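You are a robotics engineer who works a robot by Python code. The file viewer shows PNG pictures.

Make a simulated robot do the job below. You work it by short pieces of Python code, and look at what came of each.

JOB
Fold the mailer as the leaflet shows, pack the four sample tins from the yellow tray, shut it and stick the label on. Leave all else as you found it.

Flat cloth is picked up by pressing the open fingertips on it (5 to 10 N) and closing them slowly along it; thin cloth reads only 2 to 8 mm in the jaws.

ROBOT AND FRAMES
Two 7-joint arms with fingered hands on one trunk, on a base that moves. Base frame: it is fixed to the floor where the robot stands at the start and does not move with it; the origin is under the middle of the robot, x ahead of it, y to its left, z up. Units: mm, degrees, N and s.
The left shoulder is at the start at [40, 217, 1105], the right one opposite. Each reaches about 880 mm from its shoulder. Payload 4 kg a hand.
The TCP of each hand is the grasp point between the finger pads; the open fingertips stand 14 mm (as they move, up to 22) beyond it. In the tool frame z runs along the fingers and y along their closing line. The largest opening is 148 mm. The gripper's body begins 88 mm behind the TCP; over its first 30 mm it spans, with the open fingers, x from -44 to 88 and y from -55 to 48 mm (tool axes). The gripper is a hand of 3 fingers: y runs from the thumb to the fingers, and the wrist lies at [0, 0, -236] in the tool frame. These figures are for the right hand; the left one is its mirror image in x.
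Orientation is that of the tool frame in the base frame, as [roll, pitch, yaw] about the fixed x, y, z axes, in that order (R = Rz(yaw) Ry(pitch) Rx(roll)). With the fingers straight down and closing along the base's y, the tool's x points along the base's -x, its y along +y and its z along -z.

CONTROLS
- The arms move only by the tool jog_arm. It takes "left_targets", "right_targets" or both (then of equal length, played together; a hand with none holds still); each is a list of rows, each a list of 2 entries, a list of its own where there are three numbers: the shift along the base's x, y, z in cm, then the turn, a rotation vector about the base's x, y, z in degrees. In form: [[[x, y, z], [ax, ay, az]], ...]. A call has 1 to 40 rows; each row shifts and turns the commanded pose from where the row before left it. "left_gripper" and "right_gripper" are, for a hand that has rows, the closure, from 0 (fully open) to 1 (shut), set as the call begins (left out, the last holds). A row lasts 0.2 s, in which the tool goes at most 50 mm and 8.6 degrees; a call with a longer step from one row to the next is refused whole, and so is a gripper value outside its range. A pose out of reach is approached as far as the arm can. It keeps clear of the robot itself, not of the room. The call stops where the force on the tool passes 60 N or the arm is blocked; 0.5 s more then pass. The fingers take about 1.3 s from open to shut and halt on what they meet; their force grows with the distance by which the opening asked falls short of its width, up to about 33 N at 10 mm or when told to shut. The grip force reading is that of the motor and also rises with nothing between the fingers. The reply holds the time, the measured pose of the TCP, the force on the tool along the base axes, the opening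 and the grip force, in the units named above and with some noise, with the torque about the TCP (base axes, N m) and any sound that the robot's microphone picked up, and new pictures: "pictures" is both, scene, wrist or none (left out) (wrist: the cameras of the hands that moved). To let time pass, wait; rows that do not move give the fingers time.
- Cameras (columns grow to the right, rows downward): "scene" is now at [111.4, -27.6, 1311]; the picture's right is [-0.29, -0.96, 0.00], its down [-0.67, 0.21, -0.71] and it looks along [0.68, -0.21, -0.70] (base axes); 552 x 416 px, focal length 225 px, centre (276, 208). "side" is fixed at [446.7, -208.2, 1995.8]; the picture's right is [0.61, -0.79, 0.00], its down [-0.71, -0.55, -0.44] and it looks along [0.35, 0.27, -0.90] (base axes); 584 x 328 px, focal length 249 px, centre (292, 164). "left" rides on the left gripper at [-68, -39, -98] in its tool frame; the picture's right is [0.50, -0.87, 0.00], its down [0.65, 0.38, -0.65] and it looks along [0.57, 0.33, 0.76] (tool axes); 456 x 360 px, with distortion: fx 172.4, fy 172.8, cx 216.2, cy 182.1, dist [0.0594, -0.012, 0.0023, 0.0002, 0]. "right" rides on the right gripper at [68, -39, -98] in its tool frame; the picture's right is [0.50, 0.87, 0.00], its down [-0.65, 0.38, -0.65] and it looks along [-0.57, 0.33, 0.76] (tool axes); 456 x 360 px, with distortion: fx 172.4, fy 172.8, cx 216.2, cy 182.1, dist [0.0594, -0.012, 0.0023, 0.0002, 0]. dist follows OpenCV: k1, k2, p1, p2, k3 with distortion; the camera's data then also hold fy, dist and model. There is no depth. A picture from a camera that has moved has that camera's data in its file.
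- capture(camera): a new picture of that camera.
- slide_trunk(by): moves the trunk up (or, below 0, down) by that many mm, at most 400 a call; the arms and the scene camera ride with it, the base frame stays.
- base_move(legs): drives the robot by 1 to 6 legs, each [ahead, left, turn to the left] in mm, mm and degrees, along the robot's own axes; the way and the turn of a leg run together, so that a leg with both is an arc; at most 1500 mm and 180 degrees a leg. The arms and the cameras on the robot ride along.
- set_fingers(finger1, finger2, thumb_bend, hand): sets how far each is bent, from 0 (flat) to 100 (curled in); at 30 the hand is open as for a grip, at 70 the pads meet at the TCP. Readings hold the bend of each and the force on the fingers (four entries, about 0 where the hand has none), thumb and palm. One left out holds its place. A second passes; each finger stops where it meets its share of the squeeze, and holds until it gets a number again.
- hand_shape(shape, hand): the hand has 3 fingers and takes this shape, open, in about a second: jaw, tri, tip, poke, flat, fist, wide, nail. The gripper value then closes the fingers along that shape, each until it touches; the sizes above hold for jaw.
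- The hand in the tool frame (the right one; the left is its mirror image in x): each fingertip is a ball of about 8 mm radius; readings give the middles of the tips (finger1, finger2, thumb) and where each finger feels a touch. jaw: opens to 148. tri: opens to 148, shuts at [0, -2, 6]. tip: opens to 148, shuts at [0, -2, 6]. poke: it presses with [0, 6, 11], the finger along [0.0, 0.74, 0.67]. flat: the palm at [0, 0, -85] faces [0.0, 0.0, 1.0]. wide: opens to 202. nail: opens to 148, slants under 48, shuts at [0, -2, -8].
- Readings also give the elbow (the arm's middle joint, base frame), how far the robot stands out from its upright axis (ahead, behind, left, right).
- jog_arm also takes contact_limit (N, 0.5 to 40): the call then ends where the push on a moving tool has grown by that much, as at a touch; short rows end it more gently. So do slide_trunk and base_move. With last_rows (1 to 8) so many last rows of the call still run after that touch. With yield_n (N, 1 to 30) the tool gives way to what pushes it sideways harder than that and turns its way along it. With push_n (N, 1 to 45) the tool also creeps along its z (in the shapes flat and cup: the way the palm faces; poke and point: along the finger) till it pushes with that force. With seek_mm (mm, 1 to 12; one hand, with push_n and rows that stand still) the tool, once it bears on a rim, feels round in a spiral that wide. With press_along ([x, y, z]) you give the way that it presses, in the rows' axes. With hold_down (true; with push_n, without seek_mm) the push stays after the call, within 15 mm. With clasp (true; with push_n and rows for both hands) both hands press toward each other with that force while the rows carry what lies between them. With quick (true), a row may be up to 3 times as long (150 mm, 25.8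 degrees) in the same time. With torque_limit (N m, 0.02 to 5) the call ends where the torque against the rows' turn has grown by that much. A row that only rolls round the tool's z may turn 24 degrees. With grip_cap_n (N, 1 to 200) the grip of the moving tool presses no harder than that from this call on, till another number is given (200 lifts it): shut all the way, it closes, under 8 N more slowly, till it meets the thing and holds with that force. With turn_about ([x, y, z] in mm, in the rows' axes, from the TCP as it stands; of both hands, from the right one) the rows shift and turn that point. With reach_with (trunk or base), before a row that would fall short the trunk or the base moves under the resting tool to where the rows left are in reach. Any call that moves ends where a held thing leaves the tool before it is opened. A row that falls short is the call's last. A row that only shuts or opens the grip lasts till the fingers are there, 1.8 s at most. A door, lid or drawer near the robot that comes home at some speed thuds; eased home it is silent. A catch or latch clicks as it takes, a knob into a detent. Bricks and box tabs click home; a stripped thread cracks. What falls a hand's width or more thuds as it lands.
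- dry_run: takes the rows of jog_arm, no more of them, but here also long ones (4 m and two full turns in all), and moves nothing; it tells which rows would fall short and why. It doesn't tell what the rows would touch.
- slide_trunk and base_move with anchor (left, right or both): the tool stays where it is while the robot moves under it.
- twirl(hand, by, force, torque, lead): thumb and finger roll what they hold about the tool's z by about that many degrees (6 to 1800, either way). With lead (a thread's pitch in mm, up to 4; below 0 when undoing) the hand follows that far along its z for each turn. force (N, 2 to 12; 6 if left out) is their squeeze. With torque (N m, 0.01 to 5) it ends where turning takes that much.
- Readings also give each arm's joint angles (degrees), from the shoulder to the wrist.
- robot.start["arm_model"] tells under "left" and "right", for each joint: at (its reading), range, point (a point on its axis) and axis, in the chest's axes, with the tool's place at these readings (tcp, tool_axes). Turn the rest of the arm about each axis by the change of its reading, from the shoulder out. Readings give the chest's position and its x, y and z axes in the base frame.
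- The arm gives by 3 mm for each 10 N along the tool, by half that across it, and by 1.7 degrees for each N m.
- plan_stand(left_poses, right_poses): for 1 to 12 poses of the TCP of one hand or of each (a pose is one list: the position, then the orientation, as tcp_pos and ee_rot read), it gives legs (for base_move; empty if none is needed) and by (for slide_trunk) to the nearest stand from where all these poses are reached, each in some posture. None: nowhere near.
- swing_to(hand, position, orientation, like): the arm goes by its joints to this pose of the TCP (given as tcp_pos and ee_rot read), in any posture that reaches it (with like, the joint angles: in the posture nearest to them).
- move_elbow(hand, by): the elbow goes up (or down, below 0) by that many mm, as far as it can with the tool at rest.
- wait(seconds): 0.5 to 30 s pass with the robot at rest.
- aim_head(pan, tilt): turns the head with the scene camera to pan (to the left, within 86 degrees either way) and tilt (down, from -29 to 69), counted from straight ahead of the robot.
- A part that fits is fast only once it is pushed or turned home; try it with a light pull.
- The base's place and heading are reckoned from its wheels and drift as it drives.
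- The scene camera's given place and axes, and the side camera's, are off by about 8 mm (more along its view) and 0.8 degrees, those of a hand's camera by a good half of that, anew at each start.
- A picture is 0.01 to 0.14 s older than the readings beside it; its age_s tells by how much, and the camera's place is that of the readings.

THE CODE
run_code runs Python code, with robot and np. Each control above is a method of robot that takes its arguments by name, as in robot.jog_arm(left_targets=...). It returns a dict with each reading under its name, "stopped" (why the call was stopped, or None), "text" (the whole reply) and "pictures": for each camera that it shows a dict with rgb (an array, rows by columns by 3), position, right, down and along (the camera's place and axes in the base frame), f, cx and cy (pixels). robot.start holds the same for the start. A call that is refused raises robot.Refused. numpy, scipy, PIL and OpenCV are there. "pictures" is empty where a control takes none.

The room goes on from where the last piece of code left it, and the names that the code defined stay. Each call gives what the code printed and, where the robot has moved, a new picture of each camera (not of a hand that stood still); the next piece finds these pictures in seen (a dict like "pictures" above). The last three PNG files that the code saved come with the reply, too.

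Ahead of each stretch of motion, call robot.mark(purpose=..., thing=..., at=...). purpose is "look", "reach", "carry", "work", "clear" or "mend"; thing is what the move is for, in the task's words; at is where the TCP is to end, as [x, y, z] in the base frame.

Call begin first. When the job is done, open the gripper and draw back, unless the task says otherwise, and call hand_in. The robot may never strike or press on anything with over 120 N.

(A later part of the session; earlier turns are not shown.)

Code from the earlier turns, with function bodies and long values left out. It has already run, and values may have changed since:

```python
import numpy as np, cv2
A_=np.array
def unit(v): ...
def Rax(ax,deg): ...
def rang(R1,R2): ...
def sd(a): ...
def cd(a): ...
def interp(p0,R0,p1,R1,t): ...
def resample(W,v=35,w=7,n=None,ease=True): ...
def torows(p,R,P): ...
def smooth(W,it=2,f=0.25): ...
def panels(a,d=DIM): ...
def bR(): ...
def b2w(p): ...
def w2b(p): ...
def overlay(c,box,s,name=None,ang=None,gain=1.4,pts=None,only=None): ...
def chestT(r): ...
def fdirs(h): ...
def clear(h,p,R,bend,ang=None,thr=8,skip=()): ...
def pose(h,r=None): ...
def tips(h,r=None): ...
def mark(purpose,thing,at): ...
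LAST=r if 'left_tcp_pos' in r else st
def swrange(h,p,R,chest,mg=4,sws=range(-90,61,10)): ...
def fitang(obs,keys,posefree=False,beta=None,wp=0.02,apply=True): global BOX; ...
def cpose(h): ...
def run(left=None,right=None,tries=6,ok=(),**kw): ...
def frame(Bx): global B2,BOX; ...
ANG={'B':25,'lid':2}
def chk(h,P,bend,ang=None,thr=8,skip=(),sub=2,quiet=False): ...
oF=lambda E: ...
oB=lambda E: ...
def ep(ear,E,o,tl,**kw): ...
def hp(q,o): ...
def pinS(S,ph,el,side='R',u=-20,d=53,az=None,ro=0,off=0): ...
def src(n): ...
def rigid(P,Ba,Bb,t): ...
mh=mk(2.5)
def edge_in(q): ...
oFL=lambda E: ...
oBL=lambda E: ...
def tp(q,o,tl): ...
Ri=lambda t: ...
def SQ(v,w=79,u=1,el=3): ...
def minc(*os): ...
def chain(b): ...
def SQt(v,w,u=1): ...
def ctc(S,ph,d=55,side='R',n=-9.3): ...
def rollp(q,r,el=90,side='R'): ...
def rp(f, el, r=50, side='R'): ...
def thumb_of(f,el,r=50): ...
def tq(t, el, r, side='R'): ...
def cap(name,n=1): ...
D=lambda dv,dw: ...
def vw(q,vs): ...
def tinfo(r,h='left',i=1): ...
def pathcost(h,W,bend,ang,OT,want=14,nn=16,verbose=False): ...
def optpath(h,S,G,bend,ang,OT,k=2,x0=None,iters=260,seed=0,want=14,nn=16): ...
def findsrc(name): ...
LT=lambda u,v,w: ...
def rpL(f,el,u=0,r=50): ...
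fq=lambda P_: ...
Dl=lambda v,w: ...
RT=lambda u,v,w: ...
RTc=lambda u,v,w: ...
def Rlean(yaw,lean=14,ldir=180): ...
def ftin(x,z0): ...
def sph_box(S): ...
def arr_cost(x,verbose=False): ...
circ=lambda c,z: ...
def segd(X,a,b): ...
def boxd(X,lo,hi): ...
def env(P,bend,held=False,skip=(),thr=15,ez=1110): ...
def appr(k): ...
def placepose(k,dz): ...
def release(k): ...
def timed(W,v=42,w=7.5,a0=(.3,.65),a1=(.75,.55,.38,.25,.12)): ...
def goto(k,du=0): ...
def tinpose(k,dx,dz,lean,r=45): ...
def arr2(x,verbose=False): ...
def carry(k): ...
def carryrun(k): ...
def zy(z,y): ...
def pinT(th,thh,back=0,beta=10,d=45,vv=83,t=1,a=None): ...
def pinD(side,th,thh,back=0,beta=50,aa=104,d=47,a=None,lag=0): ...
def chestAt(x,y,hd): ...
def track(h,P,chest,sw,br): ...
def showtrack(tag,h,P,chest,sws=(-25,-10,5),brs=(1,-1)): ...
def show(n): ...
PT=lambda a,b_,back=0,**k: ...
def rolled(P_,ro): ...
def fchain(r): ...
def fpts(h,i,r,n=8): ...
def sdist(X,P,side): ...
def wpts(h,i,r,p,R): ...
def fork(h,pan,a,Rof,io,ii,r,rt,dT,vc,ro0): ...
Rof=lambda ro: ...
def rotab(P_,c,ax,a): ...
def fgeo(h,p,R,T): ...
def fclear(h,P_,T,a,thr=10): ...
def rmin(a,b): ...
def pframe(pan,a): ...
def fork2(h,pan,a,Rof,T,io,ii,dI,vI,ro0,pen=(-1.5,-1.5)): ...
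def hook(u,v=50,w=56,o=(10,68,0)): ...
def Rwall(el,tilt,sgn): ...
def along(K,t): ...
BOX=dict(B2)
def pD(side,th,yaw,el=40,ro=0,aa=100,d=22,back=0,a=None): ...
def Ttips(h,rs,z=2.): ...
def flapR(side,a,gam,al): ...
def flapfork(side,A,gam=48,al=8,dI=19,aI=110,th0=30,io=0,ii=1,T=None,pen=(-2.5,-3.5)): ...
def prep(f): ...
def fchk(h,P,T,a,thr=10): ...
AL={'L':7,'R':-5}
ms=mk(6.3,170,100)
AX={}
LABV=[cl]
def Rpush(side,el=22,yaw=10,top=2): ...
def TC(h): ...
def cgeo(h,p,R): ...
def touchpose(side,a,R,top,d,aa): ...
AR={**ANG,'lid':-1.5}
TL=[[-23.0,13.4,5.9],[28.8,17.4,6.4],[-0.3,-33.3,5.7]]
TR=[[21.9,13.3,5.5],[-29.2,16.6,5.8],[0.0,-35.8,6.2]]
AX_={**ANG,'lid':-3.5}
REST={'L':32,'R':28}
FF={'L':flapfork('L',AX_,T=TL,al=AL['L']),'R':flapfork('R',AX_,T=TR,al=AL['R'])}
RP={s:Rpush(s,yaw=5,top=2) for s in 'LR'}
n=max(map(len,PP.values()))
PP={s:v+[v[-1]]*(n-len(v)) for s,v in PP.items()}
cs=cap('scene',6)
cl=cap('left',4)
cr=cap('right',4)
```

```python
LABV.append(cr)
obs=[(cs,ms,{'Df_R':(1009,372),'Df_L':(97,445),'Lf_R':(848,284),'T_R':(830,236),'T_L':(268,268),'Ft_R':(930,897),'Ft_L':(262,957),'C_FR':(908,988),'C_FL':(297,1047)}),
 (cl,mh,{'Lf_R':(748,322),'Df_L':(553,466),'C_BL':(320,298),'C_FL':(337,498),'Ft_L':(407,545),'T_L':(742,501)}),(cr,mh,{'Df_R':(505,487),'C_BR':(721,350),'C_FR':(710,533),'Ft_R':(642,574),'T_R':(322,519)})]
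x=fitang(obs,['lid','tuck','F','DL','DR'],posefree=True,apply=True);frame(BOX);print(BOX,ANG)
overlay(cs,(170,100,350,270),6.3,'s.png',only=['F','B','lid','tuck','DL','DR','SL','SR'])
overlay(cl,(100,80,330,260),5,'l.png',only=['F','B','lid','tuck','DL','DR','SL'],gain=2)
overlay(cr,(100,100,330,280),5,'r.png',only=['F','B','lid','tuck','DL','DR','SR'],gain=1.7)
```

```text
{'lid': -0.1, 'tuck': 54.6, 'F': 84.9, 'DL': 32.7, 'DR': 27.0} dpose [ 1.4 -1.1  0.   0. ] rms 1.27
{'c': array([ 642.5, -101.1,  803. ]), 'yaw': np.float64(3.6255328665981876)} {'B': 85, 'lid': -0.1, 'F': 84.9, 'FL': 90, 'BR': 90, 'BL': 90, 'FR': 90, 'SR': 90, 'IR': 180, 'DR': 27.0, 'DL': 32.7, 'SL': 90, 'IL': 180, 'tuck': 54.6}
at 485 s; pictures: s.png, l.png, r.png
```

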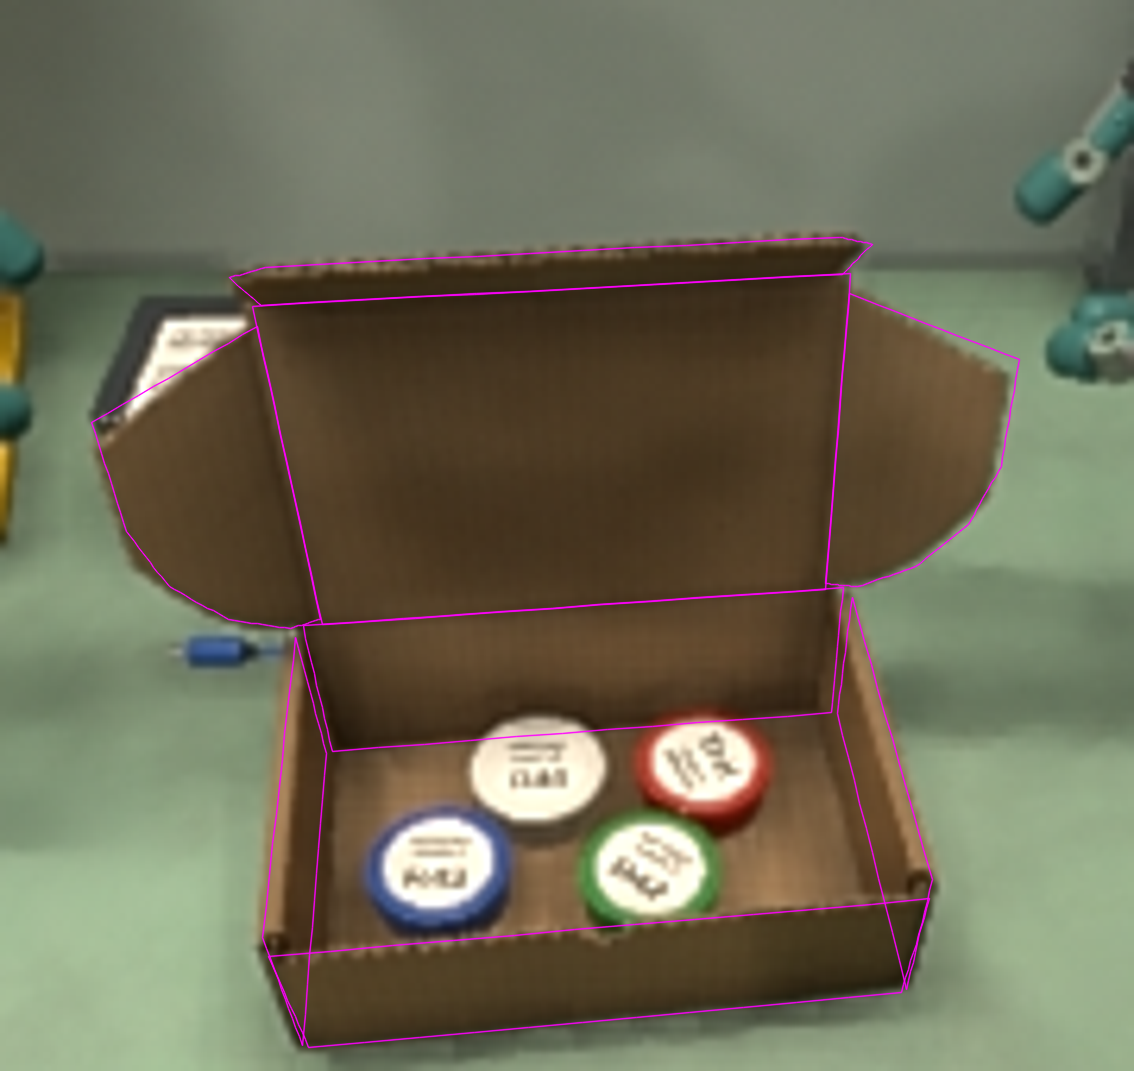

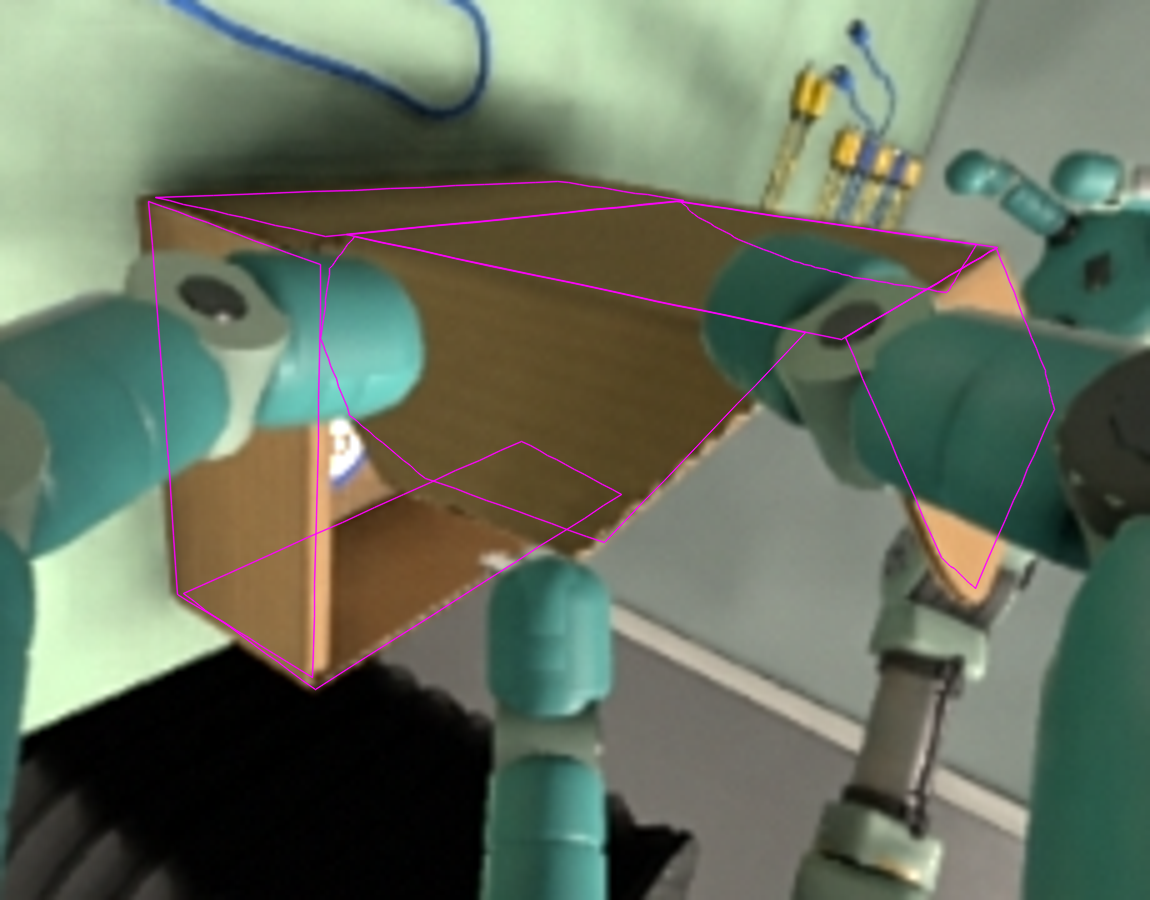

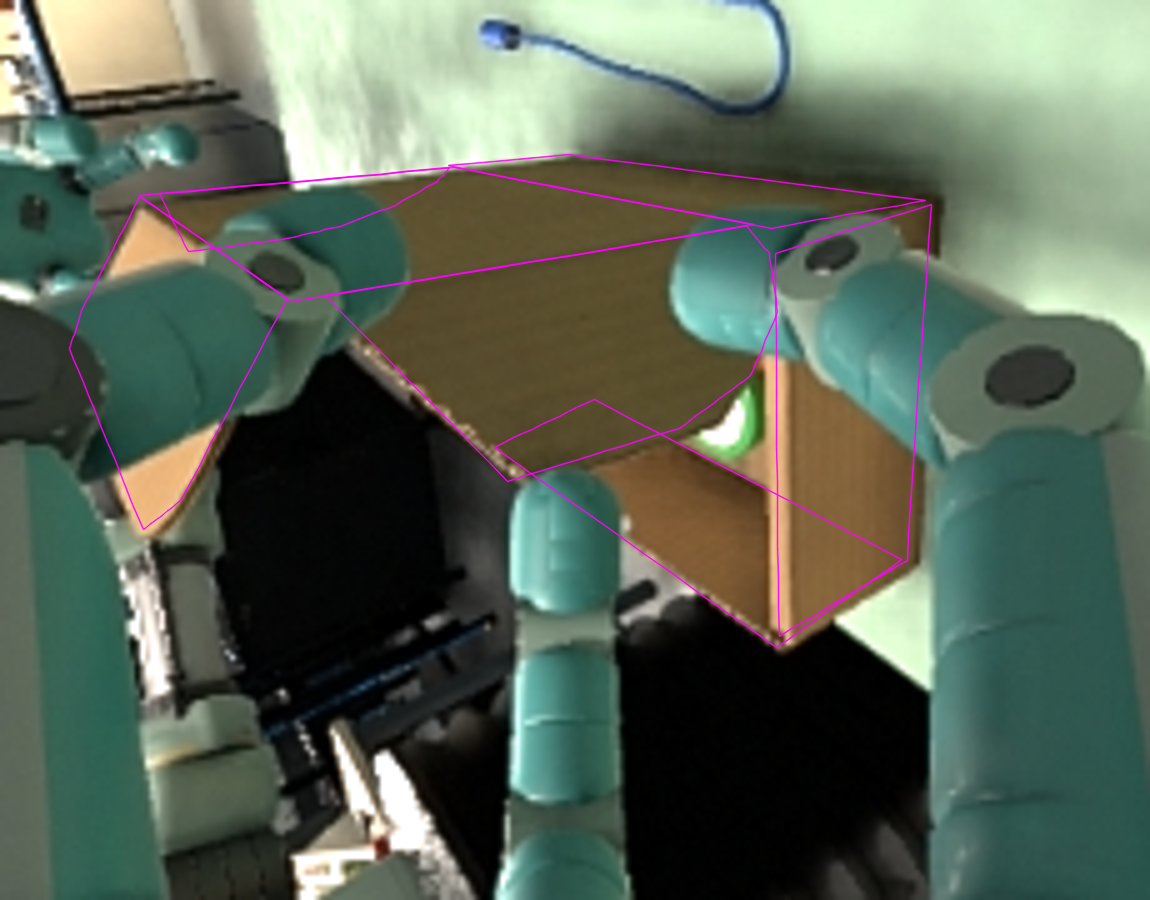

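```python
RP={s:Rpush(s,yaw=5,top=2) for s in 'LR'};PP={}
KB=[(36,0),(44,1.5),(54,3.5),(66,4.5),(78,5),(90,5),(98,5),(102,5)]
for s in 'LR':
    h=FF[s]['h'];pan='D'+s;P,o_,e_d,e_c,nin=pframe(pan,{**ANG,pan:30})
    c0=touchpose(s,{**ANG,pan:28},RP[s],2,31,112)[0]
    W=[cpose(h),(c0-nin*24+e_d*14+e_c*4,interp(*cpose(h),c0,RP[s],.8)[1]),(c0-nin*3,RP[s])]
    A=resample(smooth(W,1),n=8)
    B_=[(touchpose(s,{**ANG,pan:th,'lid':ld},RP[s],2,31,112)[0],RP[s]) for th,ld in KB]
    PP[s]=A+B_
    print(s,[w2b(q[0]).round().tolist() for q in PP[s]])
    print(chk(h,[cpose(h)]+A[:-1],lambda t:[min(70,57+30*t)]*3,thr=10,quiet=True),clear(h,*B_[-1],[70]*3,{**ANG,pan:102,'lid':5},12))
mark('work','mailer dust flaps',PP['R'][-1][0])
r=run(left=PP['L'],right=PP['R'],check=True,left_gripper=1.0,right_gripper=1.0,tries=3);print(r['left_fingertips'],r['right_fingertips'])
ANG.update(DL=100,DR=100,lid=5)
cs=cap('scene',6);cl=cap('left',4);cr=cap('right',4)
overlay(cs,(170,100,350,270),6.3,'s.png',only=['F','B','lid','tuck','DL','DR','SL','SR'])
overlay(cl,(0,0,456,360),2.5,'l.png',only=['F','B','lid','tuck','DL','SL'],gain=2)
overlay(cr,(0,0,456,360),2.5,'r.png',only=['F','B','lid','tuck','DR','SR'],gain=1.7)
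```

```text
L [[95.0, 205.0, 206.0], [97.0, 199.0, 202.0], [99.0, 194.0, 197.0], [102.0, 189.0, 193.0], [103.0, 182.0, 188.0], [104.0, 175.0, 184.0], [99.0, 163.0, 181.0], [95.0, 155.0, 180.0], [83.0, 150.0, 181.0], [75.0, 148.0, 181.0], [66.0, 144.0, 181.0], [58.0, 138.0, 181.0], [54.0, 133.0, 181.0], [51.0, 127.0, 181.0], [50.0, 122.0, 181.0], [50.0, 120.0, 181.0]]
{} {'DL:f0.2': 9.1, 'DL:tip0': 4.3, 'DL:f1.2': 11.8, 'DL:tip1': 6.4, 'DL:f2.2': 3.3, 'DL:tip2': 0.0}
R [[102.0, -204.0, 205.0], [103.0, -199.0, 201.0], [104.0, -193.0, 197.0], [105.0, -188.0, 192.0], [105.0, -182.0, 188.0], [104.0, -175.0, 184.0], [99.0, -163.0, 181.0], [95.0, -155.0, 180.0], [83.0, -150.0, 181.0], [75.0, -148.0, 181.0], [66.0, -144.0, 181.0], [58.0, -138.0, 181.0], [54.0, -133.0, 181.0], [51.0, -127.0, 181.0], [50.0, -122.0, 181.0], [50.0, -120.0, 181.0]]
{} {'DR:f0.2': 9.1, 'DR:tip0': 4.3, 'DR:f1.2': 11.8, 'DR:tip1': 6.4, 'DR:f2.2': 3.3, 'DR:tip2': 0.0}
t 489.8 stopped: None
  left p [684.4, 20.6, 983.3] rot [-112.0, 0.2, -171.7] F [1.5, 1.2, 0.3] T [0.02, 0.0, -0.01] w 0.1 gf 25.0 bend [71.0, 71.0, 70.0] ff [0.0, 1.1, 0.0, 0.1, 0.0, 0.0]
    q [57.3, 48.8, -44.5, 97.6, -81.3, 72.4, -69.1] elbow [421.4, 371.1, 983.4] tips(box) [[53.2, 115.6, 175.2], [43.5, 114.8, 174.7], [50.1, 111.6, 182.9]]
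  right p [698.2, -217.7, 985.1] rot [-112.1, 0.2, -1.4] F [0.8, 0.5, 0.4] T [0.02, -0.02, 0.0] w 0.0 gf 25.4 bend [71.0, 71.0, 70.0] ff [0.0, 0.5, 0.0, 0.0, 0.0, 0.1]
    q [62.4, 43.6, -48.4, 87.9, -79.8, 80.8, -79.6] elbow [451.6, -557.8, 992.3] tips(box) [[53.0, -114.9, 177.1], [43.5, -115.7, 177.3], [48.9, -112.4, 185.3]]
  >> left_touch: [-, [26.9, 11.3, -3.1], -]
  >> right_touch: [-, [-27.1, 10.9, -4.1], -]
  >> left joints allow a turn about the tool's z of: [100.0, -300.0]
  >> right joints allow a turn about the tool's z of: [260.0, -90.0]
   cmd-meas left [0.3 1.2 0.6] 0.4
   cmd-meas right [ 1.6  0.1 -1.2] 0.2
[[-3.4, 3.5, 5.1], [6.3, 3.9, 5.3], [0.0, -5.1, 5.7]] [[4.4, 2.6, 6.9], [-5.0, 3.0, 5.3], [0.0, -5.8, 5.8]]
at 490 s; pictures: scene, right, left, side, s.png, l.png, r.png
```

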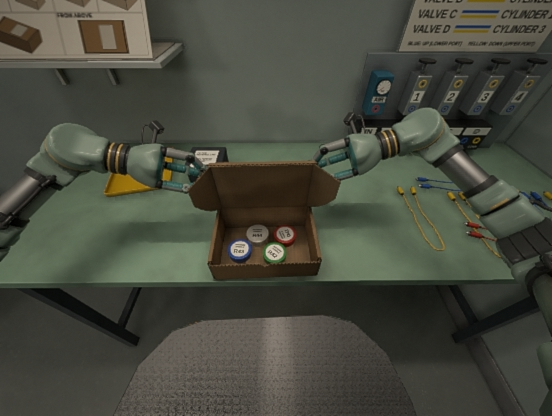

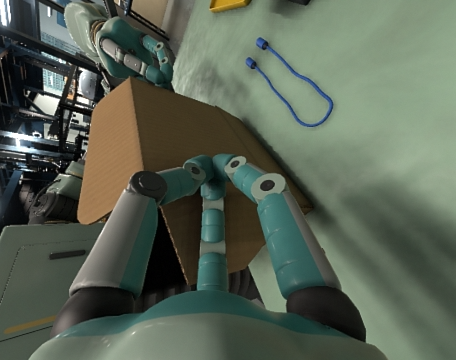

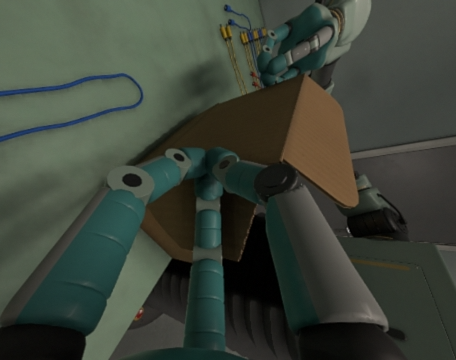

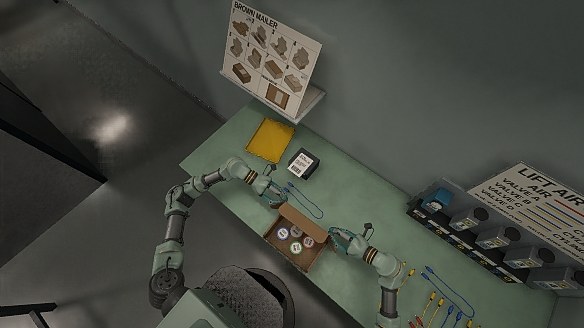

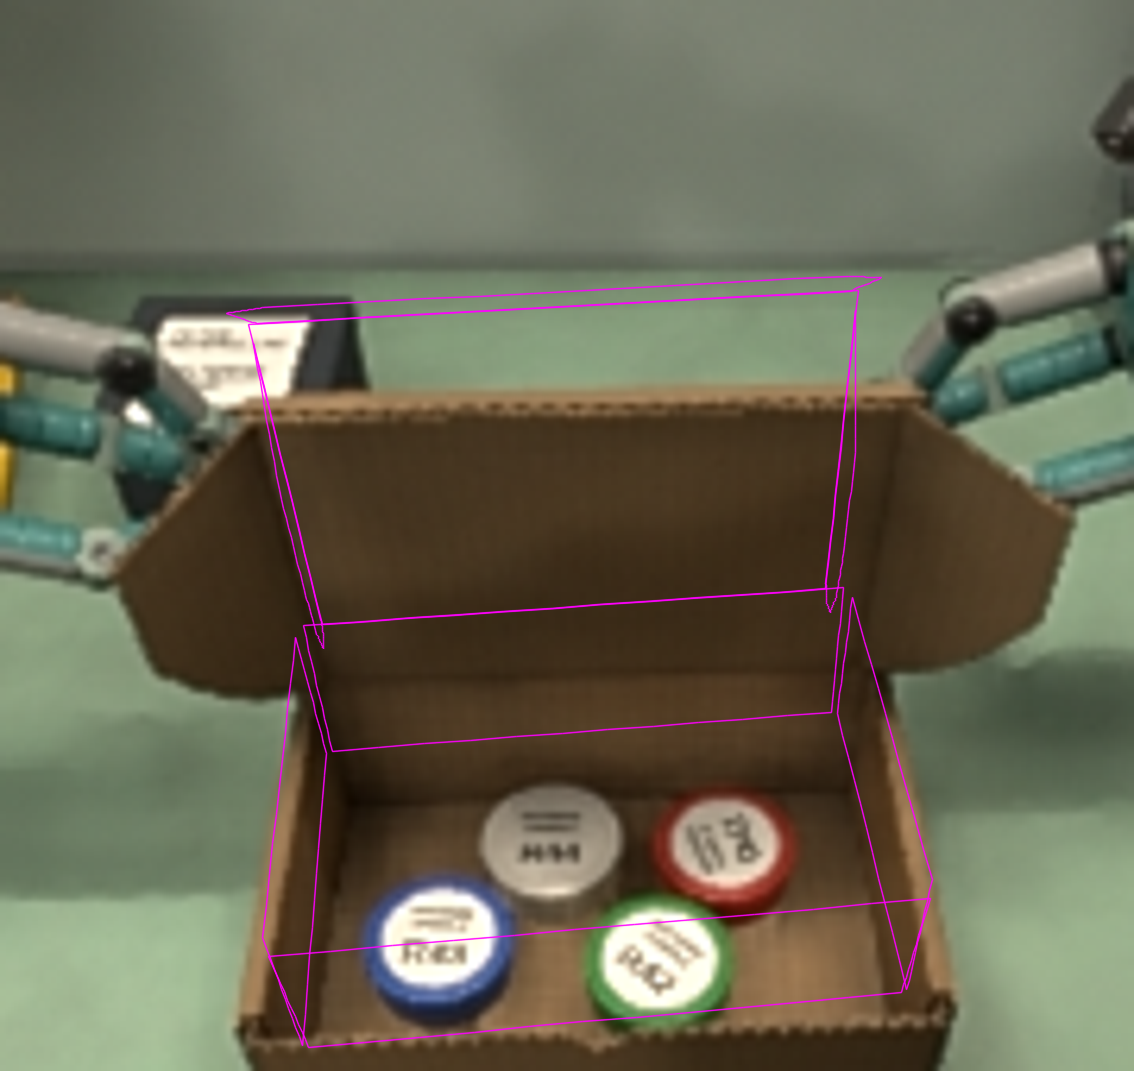

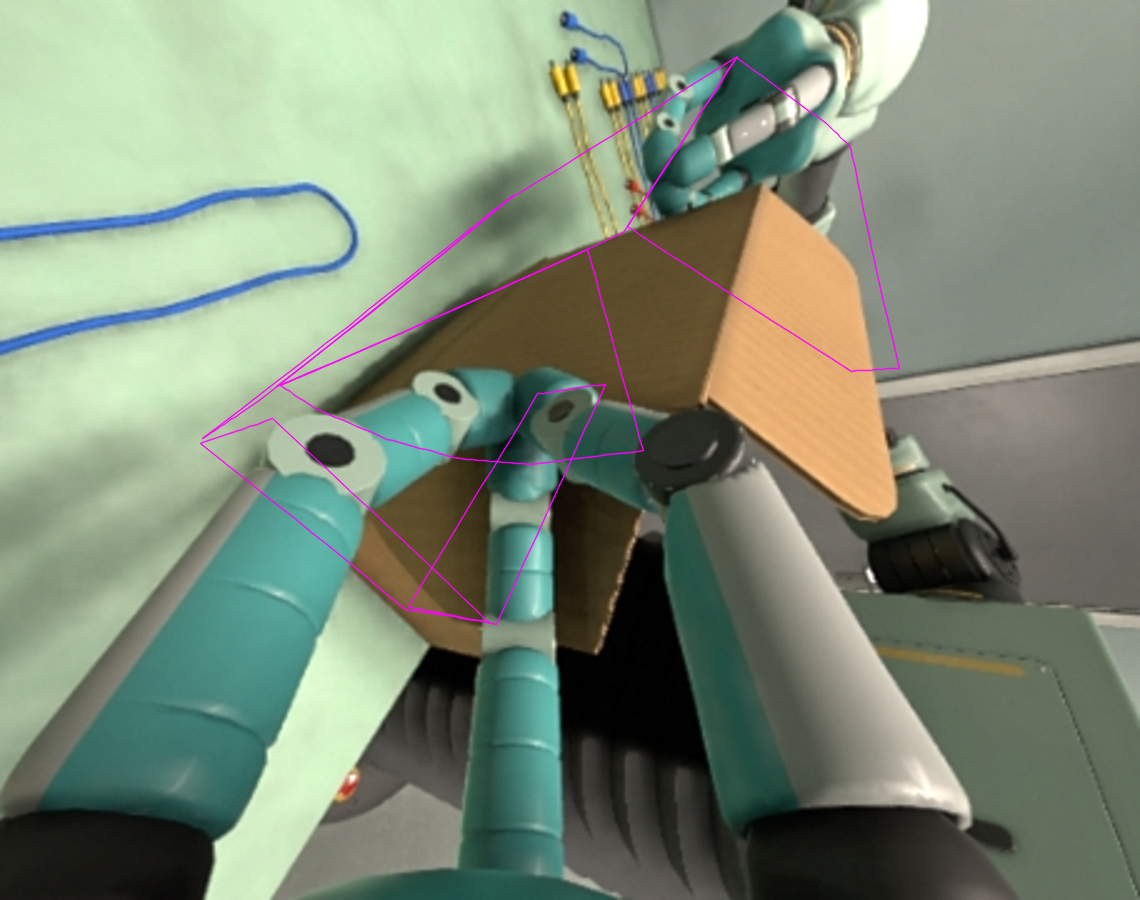

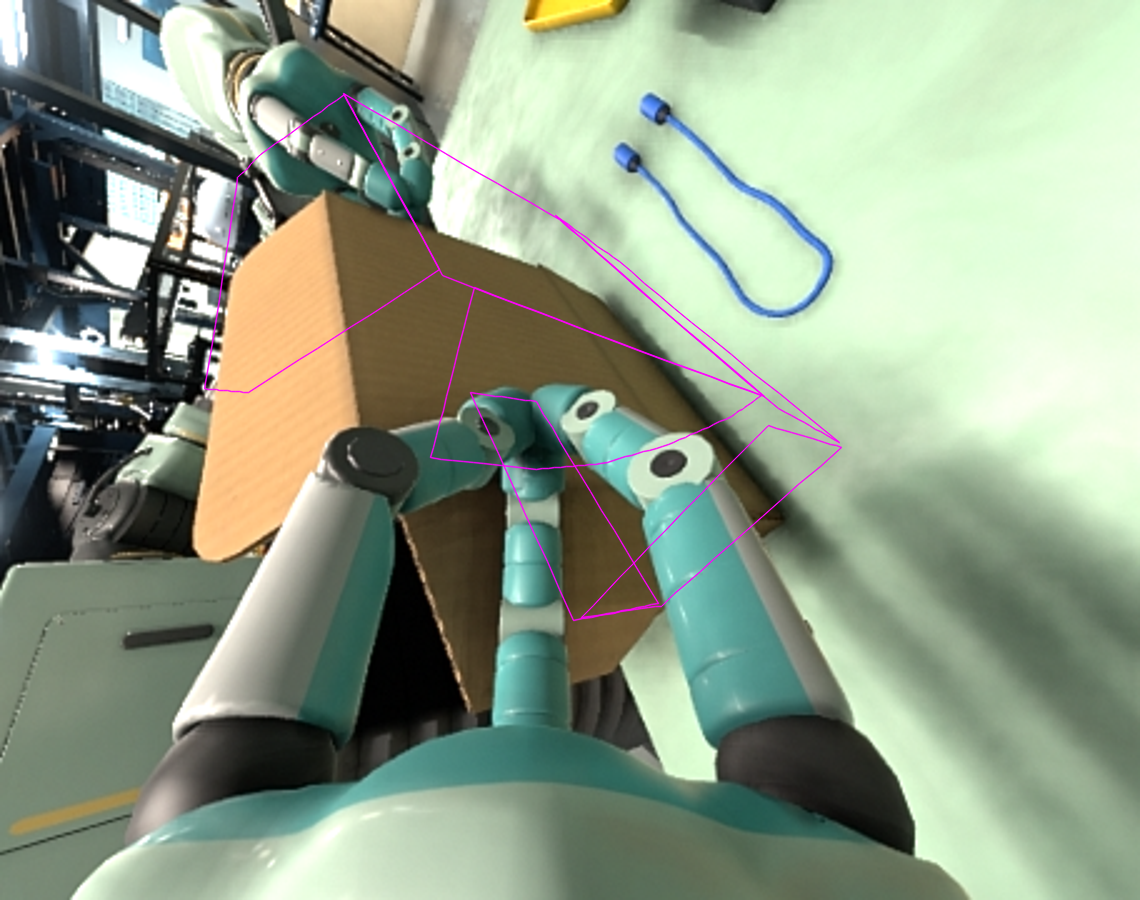

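```python
cd_=cap('side',6);ANG.update(DL=42,DR=40,lid=14)
overlay(cs,(170,130,350,295),6.3,'s.png',ang=False)
obs=[(cs,ms,{'Df_R':(1074,517),'Df_L':(113,570),'Ft_R':(950,1020),'Ft_L':(243,1045),'N':(600,1050),'Lh_R':(885,668),'Lh_L':(300,682)}),
 (cl,mh,{'Lf_R':(764,186),'Lf_L':(706,401),'T_L':(885,515),'Df_L':(598,654)}),(cr,mh,{'Lf_L':(326,192),'Df_R':(470,711),'C_BR':(786,520),'T_R':(197,552),'Lh_L':(540,265)})]
x=fitang(obs,['B','lid','tuck','F','DL','DR'],posefree=True,apply=True);frame(BOX);print(BOX,ANG);print(b2w(panels(ANG)['base']).round())
overlay(cl,(0,0,456,360),2.5,'l.png',only=['F','B','lid','tuck','DL','SL'],gain=2)
overlay(cd_,(255,175,365,280),10,'d.png',only=['F','B','lid','tuck','DL','DR','SL','SR'],gain=1.6)
for s in 'LR':
    h=FF[s]['h'];P,o,e_d,e_c,nin=pframe('D'+s,ANG);p,R=pose(h);t=p+R@A_(LAST[h+'_touch'][1])
    print(s,[np.round([(q-o)@e for e in(e_d,e_c,nin)],1).tolist() for q in list(tips(h))+[t]])
```

```text
{'B': 86.5, 'lid': 9.4, 'tuck': 53.2, 'F': 82.1, 'DL': 42.2, 'DR': 30.8} dpose [-38.2  -4.5  -3.9   0. ] rms 1.6
{'c': array([ 604.4, -105.5,  803. ]), 'yaw': np.float64(-0.26674618177404863)} {'B': 86.5, 'lid': 9.4, 'F': 82.1, 'FL': 90, 'BR': 90, 'BL': 90, 'FR': 90, 'SR': 90, 'IR': 180, 'DR': 30.8, 'DL': 42.2, 'SL': 90, 'IL': 180, 'tuck': 53.2}
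[[ 528. -225.  803.]
 [ 680. -225.  803.]
 [ 681.   14.  803.]
 [ 529.   14.  803.]]
L [[2.2, 100.0, -19.3], [7.5, 100.5, -11.2], [0.4, 108.0, -15.0], [27.9, 99.0, 0.3]]
R [[-16.8, 100.3, -23.1], [-10.8, 101.6, -15.8], [-16.9, 108.9, -19.0], [10.5, 100.2, -2.2]]
at 490 s; pictures: s.png, l.png, d.png
```

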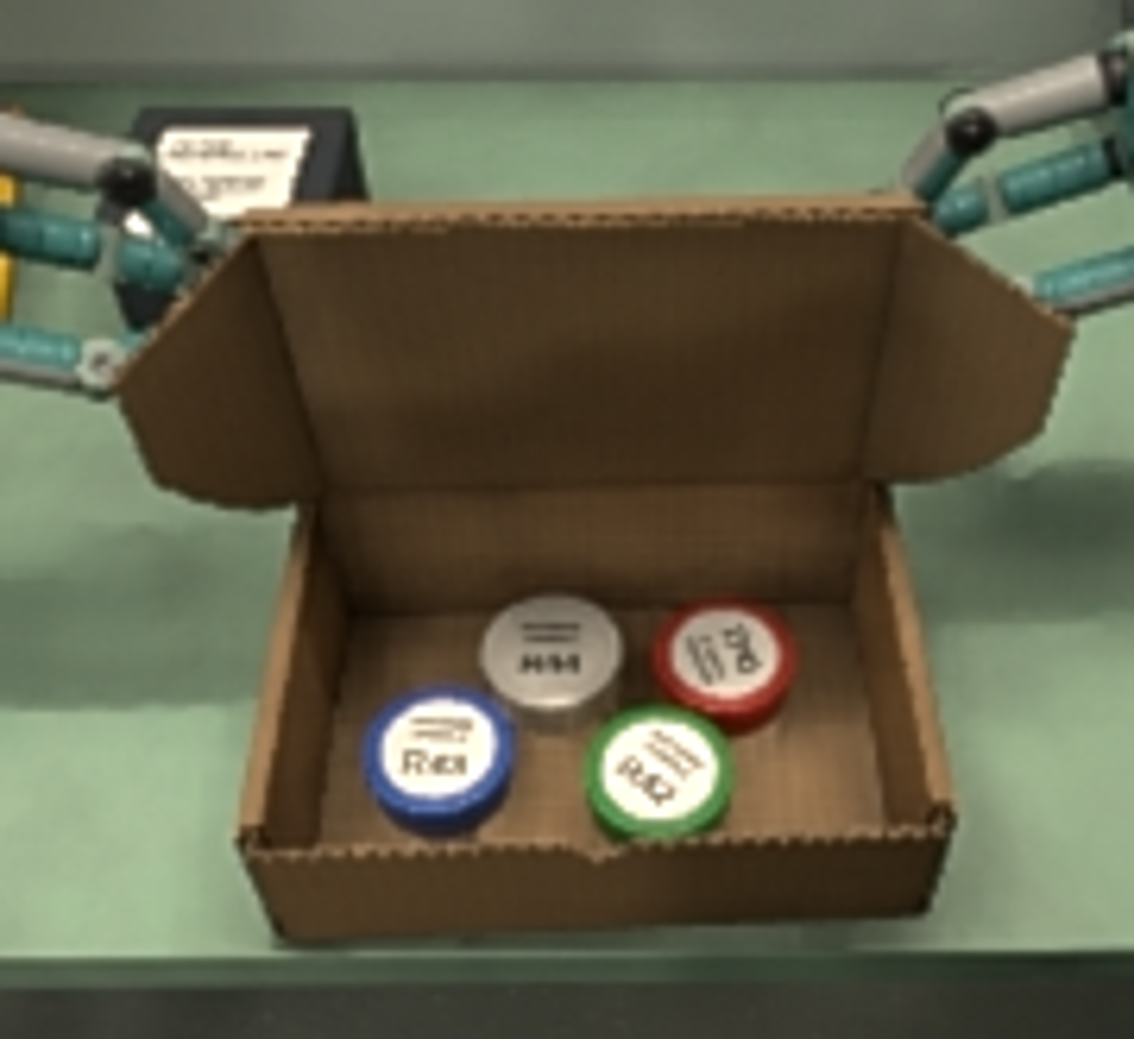

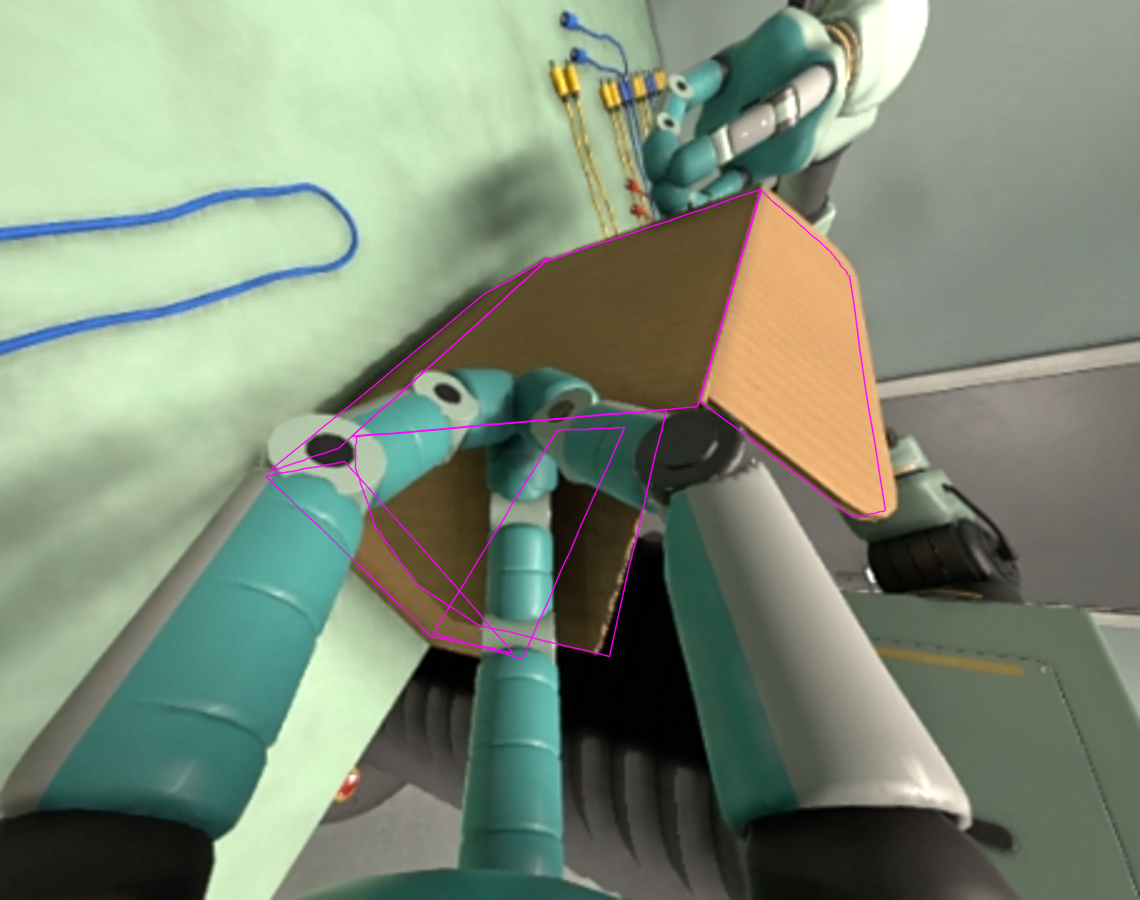

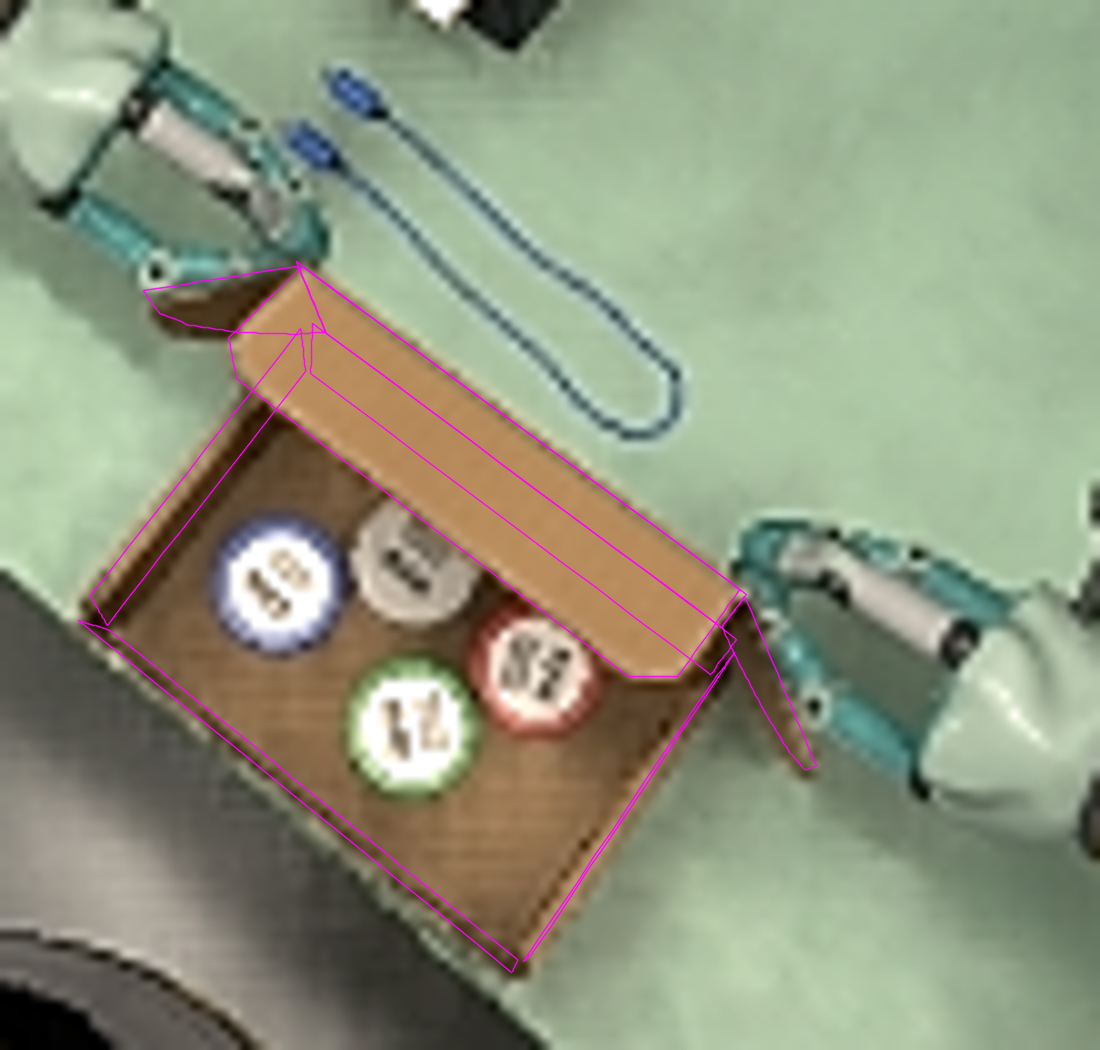

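```python
def cgeoT(h,p,R,T):
    out=[]
    for i in range(3):
        d=fdirs(h)[i];c=chain(70).copy();Q=[d*q[0]+[0,0,q[1]] for q in c];dl=A_(T[i])-Q[3];Q[3]=Q[3]+dl;Q[2]=Q[2]+dl*.5;S=[]
        for j in range(3):
            for t in np.linspace(0,1,8,endpoint=(j==2)):
                S.append(np.r_[p+R@(Q[j]+(Q[j+1]-Q[j])*t),(12,np.interp(t,[0,.4,1],[12,9,9]),np.interp(t,[0,1],[8.5,7.5]))[j]])
        out.append(A_(S))
    return out
TCL={h:LAST[h+'_fingertips'] for h in('left','right')};HH={'L':'left','R':'right'}
def cgeo(h,p,R): return cgeoT(h,p,R,TCL[h])
def cinfo(s,P_,a):
    P,o,e_d,e_c,nin=pframe('D'+s,a);G=cgeo(HH[s],*P_);S=[sdist(g,P,-nin) for g in G];i=int(np.argmin([x.min() for x in S]));j=int(S[i].argmin())
    return round(float(S[i].min()),1),i,j,[round(float((G[i][j,:3]-o)@e)) for e in(e_d,e_c,nin)],'tips',[[round(float((g[-1,:3]-o)@e)) for e in(e_d,e_c,nin)] for g in G]
for s in 'LR': print('now',cinfo(s,pose(HH[s]),ANG))
def ramp(s,a,R,j=14,aa=109,gap=0):
    """hand pose with the flap's free edge on sphere j of finger f1"""
    P,o,e_d,e_c,nin=pframe('D'+s,a);G=cgeo(HH[s],np.zeros(3),R)[1];t=unit(G[j+1,:3]-G[j-1,:3]);n=unit(np.cross(t,e_c));inw=-bR()[:,1]*(1 if s=='L' else -1)
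    if n@inw<0: n=-n
    E=o+e_d*65+e_c*aa-nin*1.
    return (E-n*(G[j,3]+gap)-G[j,:3],R),round(float(np.degrees(np.arccos(n@inw))))
AR={**ANG,'B':85.3,'lid':0.5}
for yaw in (25,33):
    R=Rpush('L',yaw=yaw)
    for j in (13,15):
        print(yaw,j,'psi',ramp('L',AR,R,j)[1])
        for th in (30,50,60,66,72): 
            a={**AR,'DL':th};print('    ',th,cinfo('L',ramp('L',a,R,j)[0],a))
for s in 'LR':
    R=Rpush(s,yaw=33);showtrack(s,HH[s],[cpose(HH[s])]+[ramp(s,{**AR,'D'+s:th},R)[0] for th in (30,50,68)],chestT(LAST),brs=(1,),sws=(-35,-20,-5))
```

```text
now (-0.8, 1, 8, [65, 105, -13], 'tips', [[2, 100, -19], [8, 101, -11], [0, 108, -15]])
now (-1.2, 1, 8, [48, 105, -12], 'tips', [[-17, 100, -23], [-11, 102, -16], [-17, 109, -19]])
25 13 psi 29
     30 (-1.1, 1, 13, [70, 109, -9], 'tips', [[35, 111, -34], [36, 110, -25], [32, 119, -30]])
     50 (-0.6, 1, 13, [67, 109, -10], 'tips', [[25, 111, -22], [29, 110, -13], [24, 119, -17]])
     60 (-2.0, 1, 23, [28, 110, -7], 'tips', [[22, 111, -15], [28, 110, -7], [21, 119, -10]])
     66 (-5.9, 1, 23, [27, 110, -3], 'tips', [[21, 111, -10], [27, 110, -3], [21, 119, -5]])
     72 (-9.9, 1, 23, [27, 110, 1], 'tips', [[20, 111, -6], [27, 110, 1], [21, 119, 0]])
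25 15 psi 29
     30 (-1.1, 1, 15, [70, 109, -9], 'tips', [[42, 110, -30], [43, 109, -21], [39, 118, -26]])
     50 (-0.6, 1, 15, [67, 109, -10], 'tips', [[33, 110, -21], [37, 109, -12], [32, 118, -16]])
     60 (-2.1, 1, 23, [36, 109, -7], 'tips', [[30, 110, -15], [36, 109, -7], [30, 118, -10]])
     66 (-5.2, 1, 23, [35, 109, -4], 'tips', [[29, 110, -11], [35, 109, -4], [29, 118, -6]])
     72 (-8.3, 1, 23, [35, 109, -1], 'tips', [[28, 110, -7], [35, 109, -1], [29, 118, -2]])
33 13 psi 21
     30 (-1.2, 1, 13, [71, 109, -8], 'tips', [[40, 111, -38], [39, 110, -29], [36, 119, -35]])
     50 (-0.8, 1, 13, [68, 109, -10], 'tips', [[29, 111, -27], [31, 110, -18], [26, 119, -23]])
     60 (-0.6, 1, 13, [66, 109, -10], 'tips', [[25, 111, -21], [29, 110, -12], [23, 119, -16]])
     66 (-0.7, 1, 23, [28, 110, -8], 'tips', [[23, 111, -16], [28, 110, -8], [22, 119, -11]])
     72 (-4.6, 1, 23, [27, 110, -4], 'tips', [[21, 111, -12], [27, 110, -4], [21, 119, -7]])
33 15 psi 21
     30 (-1.2, 1, 15, [71, 109, -8], 'tips', [[46, 110, -33], [46, 109, -24], [42, 118, -30]])
     50 (-0.8, 1, 15, [68, 109, -10], 'tips', [[36, 110, -25], [39, 109, -16], [34, 118, -20]])
     60 (-0.6, 1, 15, [66, 109, -10], 'tips', [[33, 110, -20], [37, 109, -11], [31, 118, -14]])
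     66 (-1.1, 1, 23, [36, 109, -8], 'tips', [[31, 110, -16], [36, 109, -8], [30, 118, -11]])
     72 (-4.2, 1, 23, [35, 109, -5], 'tips', [[29, 110, -12], [35, 109, -5], [29, 118, -7]])
L +  | m  21 j4 q5  -88>-116 q6   78>  63 q7  -67> -22 | m  21 j4 q5  -72>-108 q6   64>  46 q7  -70> -14 | m  21 j4 q5  -53>-101 q6   53>  29 q7  -77>  -7
R +  | m  20 j4 q5  -86>-117 q6   86>  63 q7  -79> -21 | m  20 j4 q5  -69>-109 q6   74>  46 q7  -82> -13 | m  20 j4 q5  -51>-103 q6   64>  29 q7  -89>  -5
at 490 s; pictures: none, as the robot has not moved
```

```python
RP={s:Rpush(s,yaw=33) for s in 'LR'};REST={'L':33,'R':28};PP={}
for s in 'LR':
    h=HH[s];t=1 if s=='L' else -1;a={**AR,'D'+s:REST[s]};E=ramp(s,a,RP[s],gap=11)[0];p,R=cpose(h)
    W=[(p,R),((p+E[0])/2+[9,t*2,0],interp(p,R,*E,.3)[1]),E]
    PP[s]=resample(smooth(W,1),n=7)
    print(s,w2b(p).round(),w2b(E[0]).round(),[cinfo(s,q,a)[0] for q in PP[s]])
mark('mend','mailer dust flaps',PP['R'][-1][0])
r=run(left=PP['L'],right=PP['R'],check=True,tries=3)
ANG.update(AR,DL=33,DR=28)
cs=cap('scene',6);cl=cap('left',4);cr=cap('right',4)
overlay(cs,(170,115,350,290),6.3,'s.png',only=['F','B','lid','tuck','DL','DR','SL','SR'])
overlay(cl,(0,0,456,360),2.5,'l.png',only=['F','B','lid','tuck','DL','SL'],gain=2)
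overlay(cr,(0,0,456,360),2.5,'r.png',only=['F','B','lid','tuck','DR','SR'],gain=1.7)
```

```text
L [ 80. 128. 181.] [ 96. 174. 189.] [-14.6, -2.2, 2.6, 5.2, 6.9, 8.8, 9.8]
R [  96. -112.  181.] [ 101. -176.  188.] [-14.9, -3.5, 1.6, 4.4, 5.9, 8.3, 9.6]
t 492.6 stopped: None
  left p [703.1, 66.7, 993.4] rot [-111.9, 0.2, -147.5] F [-0.1, 0.0, 0.2] T [0.03, 0.0, -0.02] w 0.1 gf 25.2 bend [71.0, 71.0, 70.0] ff [0.0, 0.0, 0.1, 0.0, 0.0, 0.1]
    q [51.6, 58.7, -41.6, 112.7, -97.4, 51.1, -32.8] elbow [370.5, 408.3, 997.1] tips(box) [[102.7, 171.6, 185.3], [94.5, 166.4, 184.8], [101.8, 166.6, 193.0]]
  right p [702.6, -282.3, 990.7] rot [-112.0, 0.2, -33.1] F [-0.2, 0.2, 0.1] T [0.0, 0.0, 0.03] w 0.0 gf 25.1 bend [71.0, 71.0, 70.0] ff [0.0, 0.1, 0.0, 0.1, 0.1, 0.1]
    q [52.1, 59.4, -42.7, 112.9, -97.3, 49.9, -31.6] elbow [367.5, -627.3, 998.4] tips(box) [[105.7, -174.1, 182.7], [96.9, -170.4, 183.0], [103.2, -170.0, 190.9]]
  >> left joints allow a turn about the tool's z of: [140.0, -210.0]
  >> right joints allow a turn about the tool's z of: [210.0, -140.0]
   cmd-meas left [-1.6  1.  -1.4] 0.3
   cmd-meas right [ 1.5 -0.1  0.6] 0.3
at 493 s; pictures: scene, right, left, side, s.png, l.png, r.png
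```

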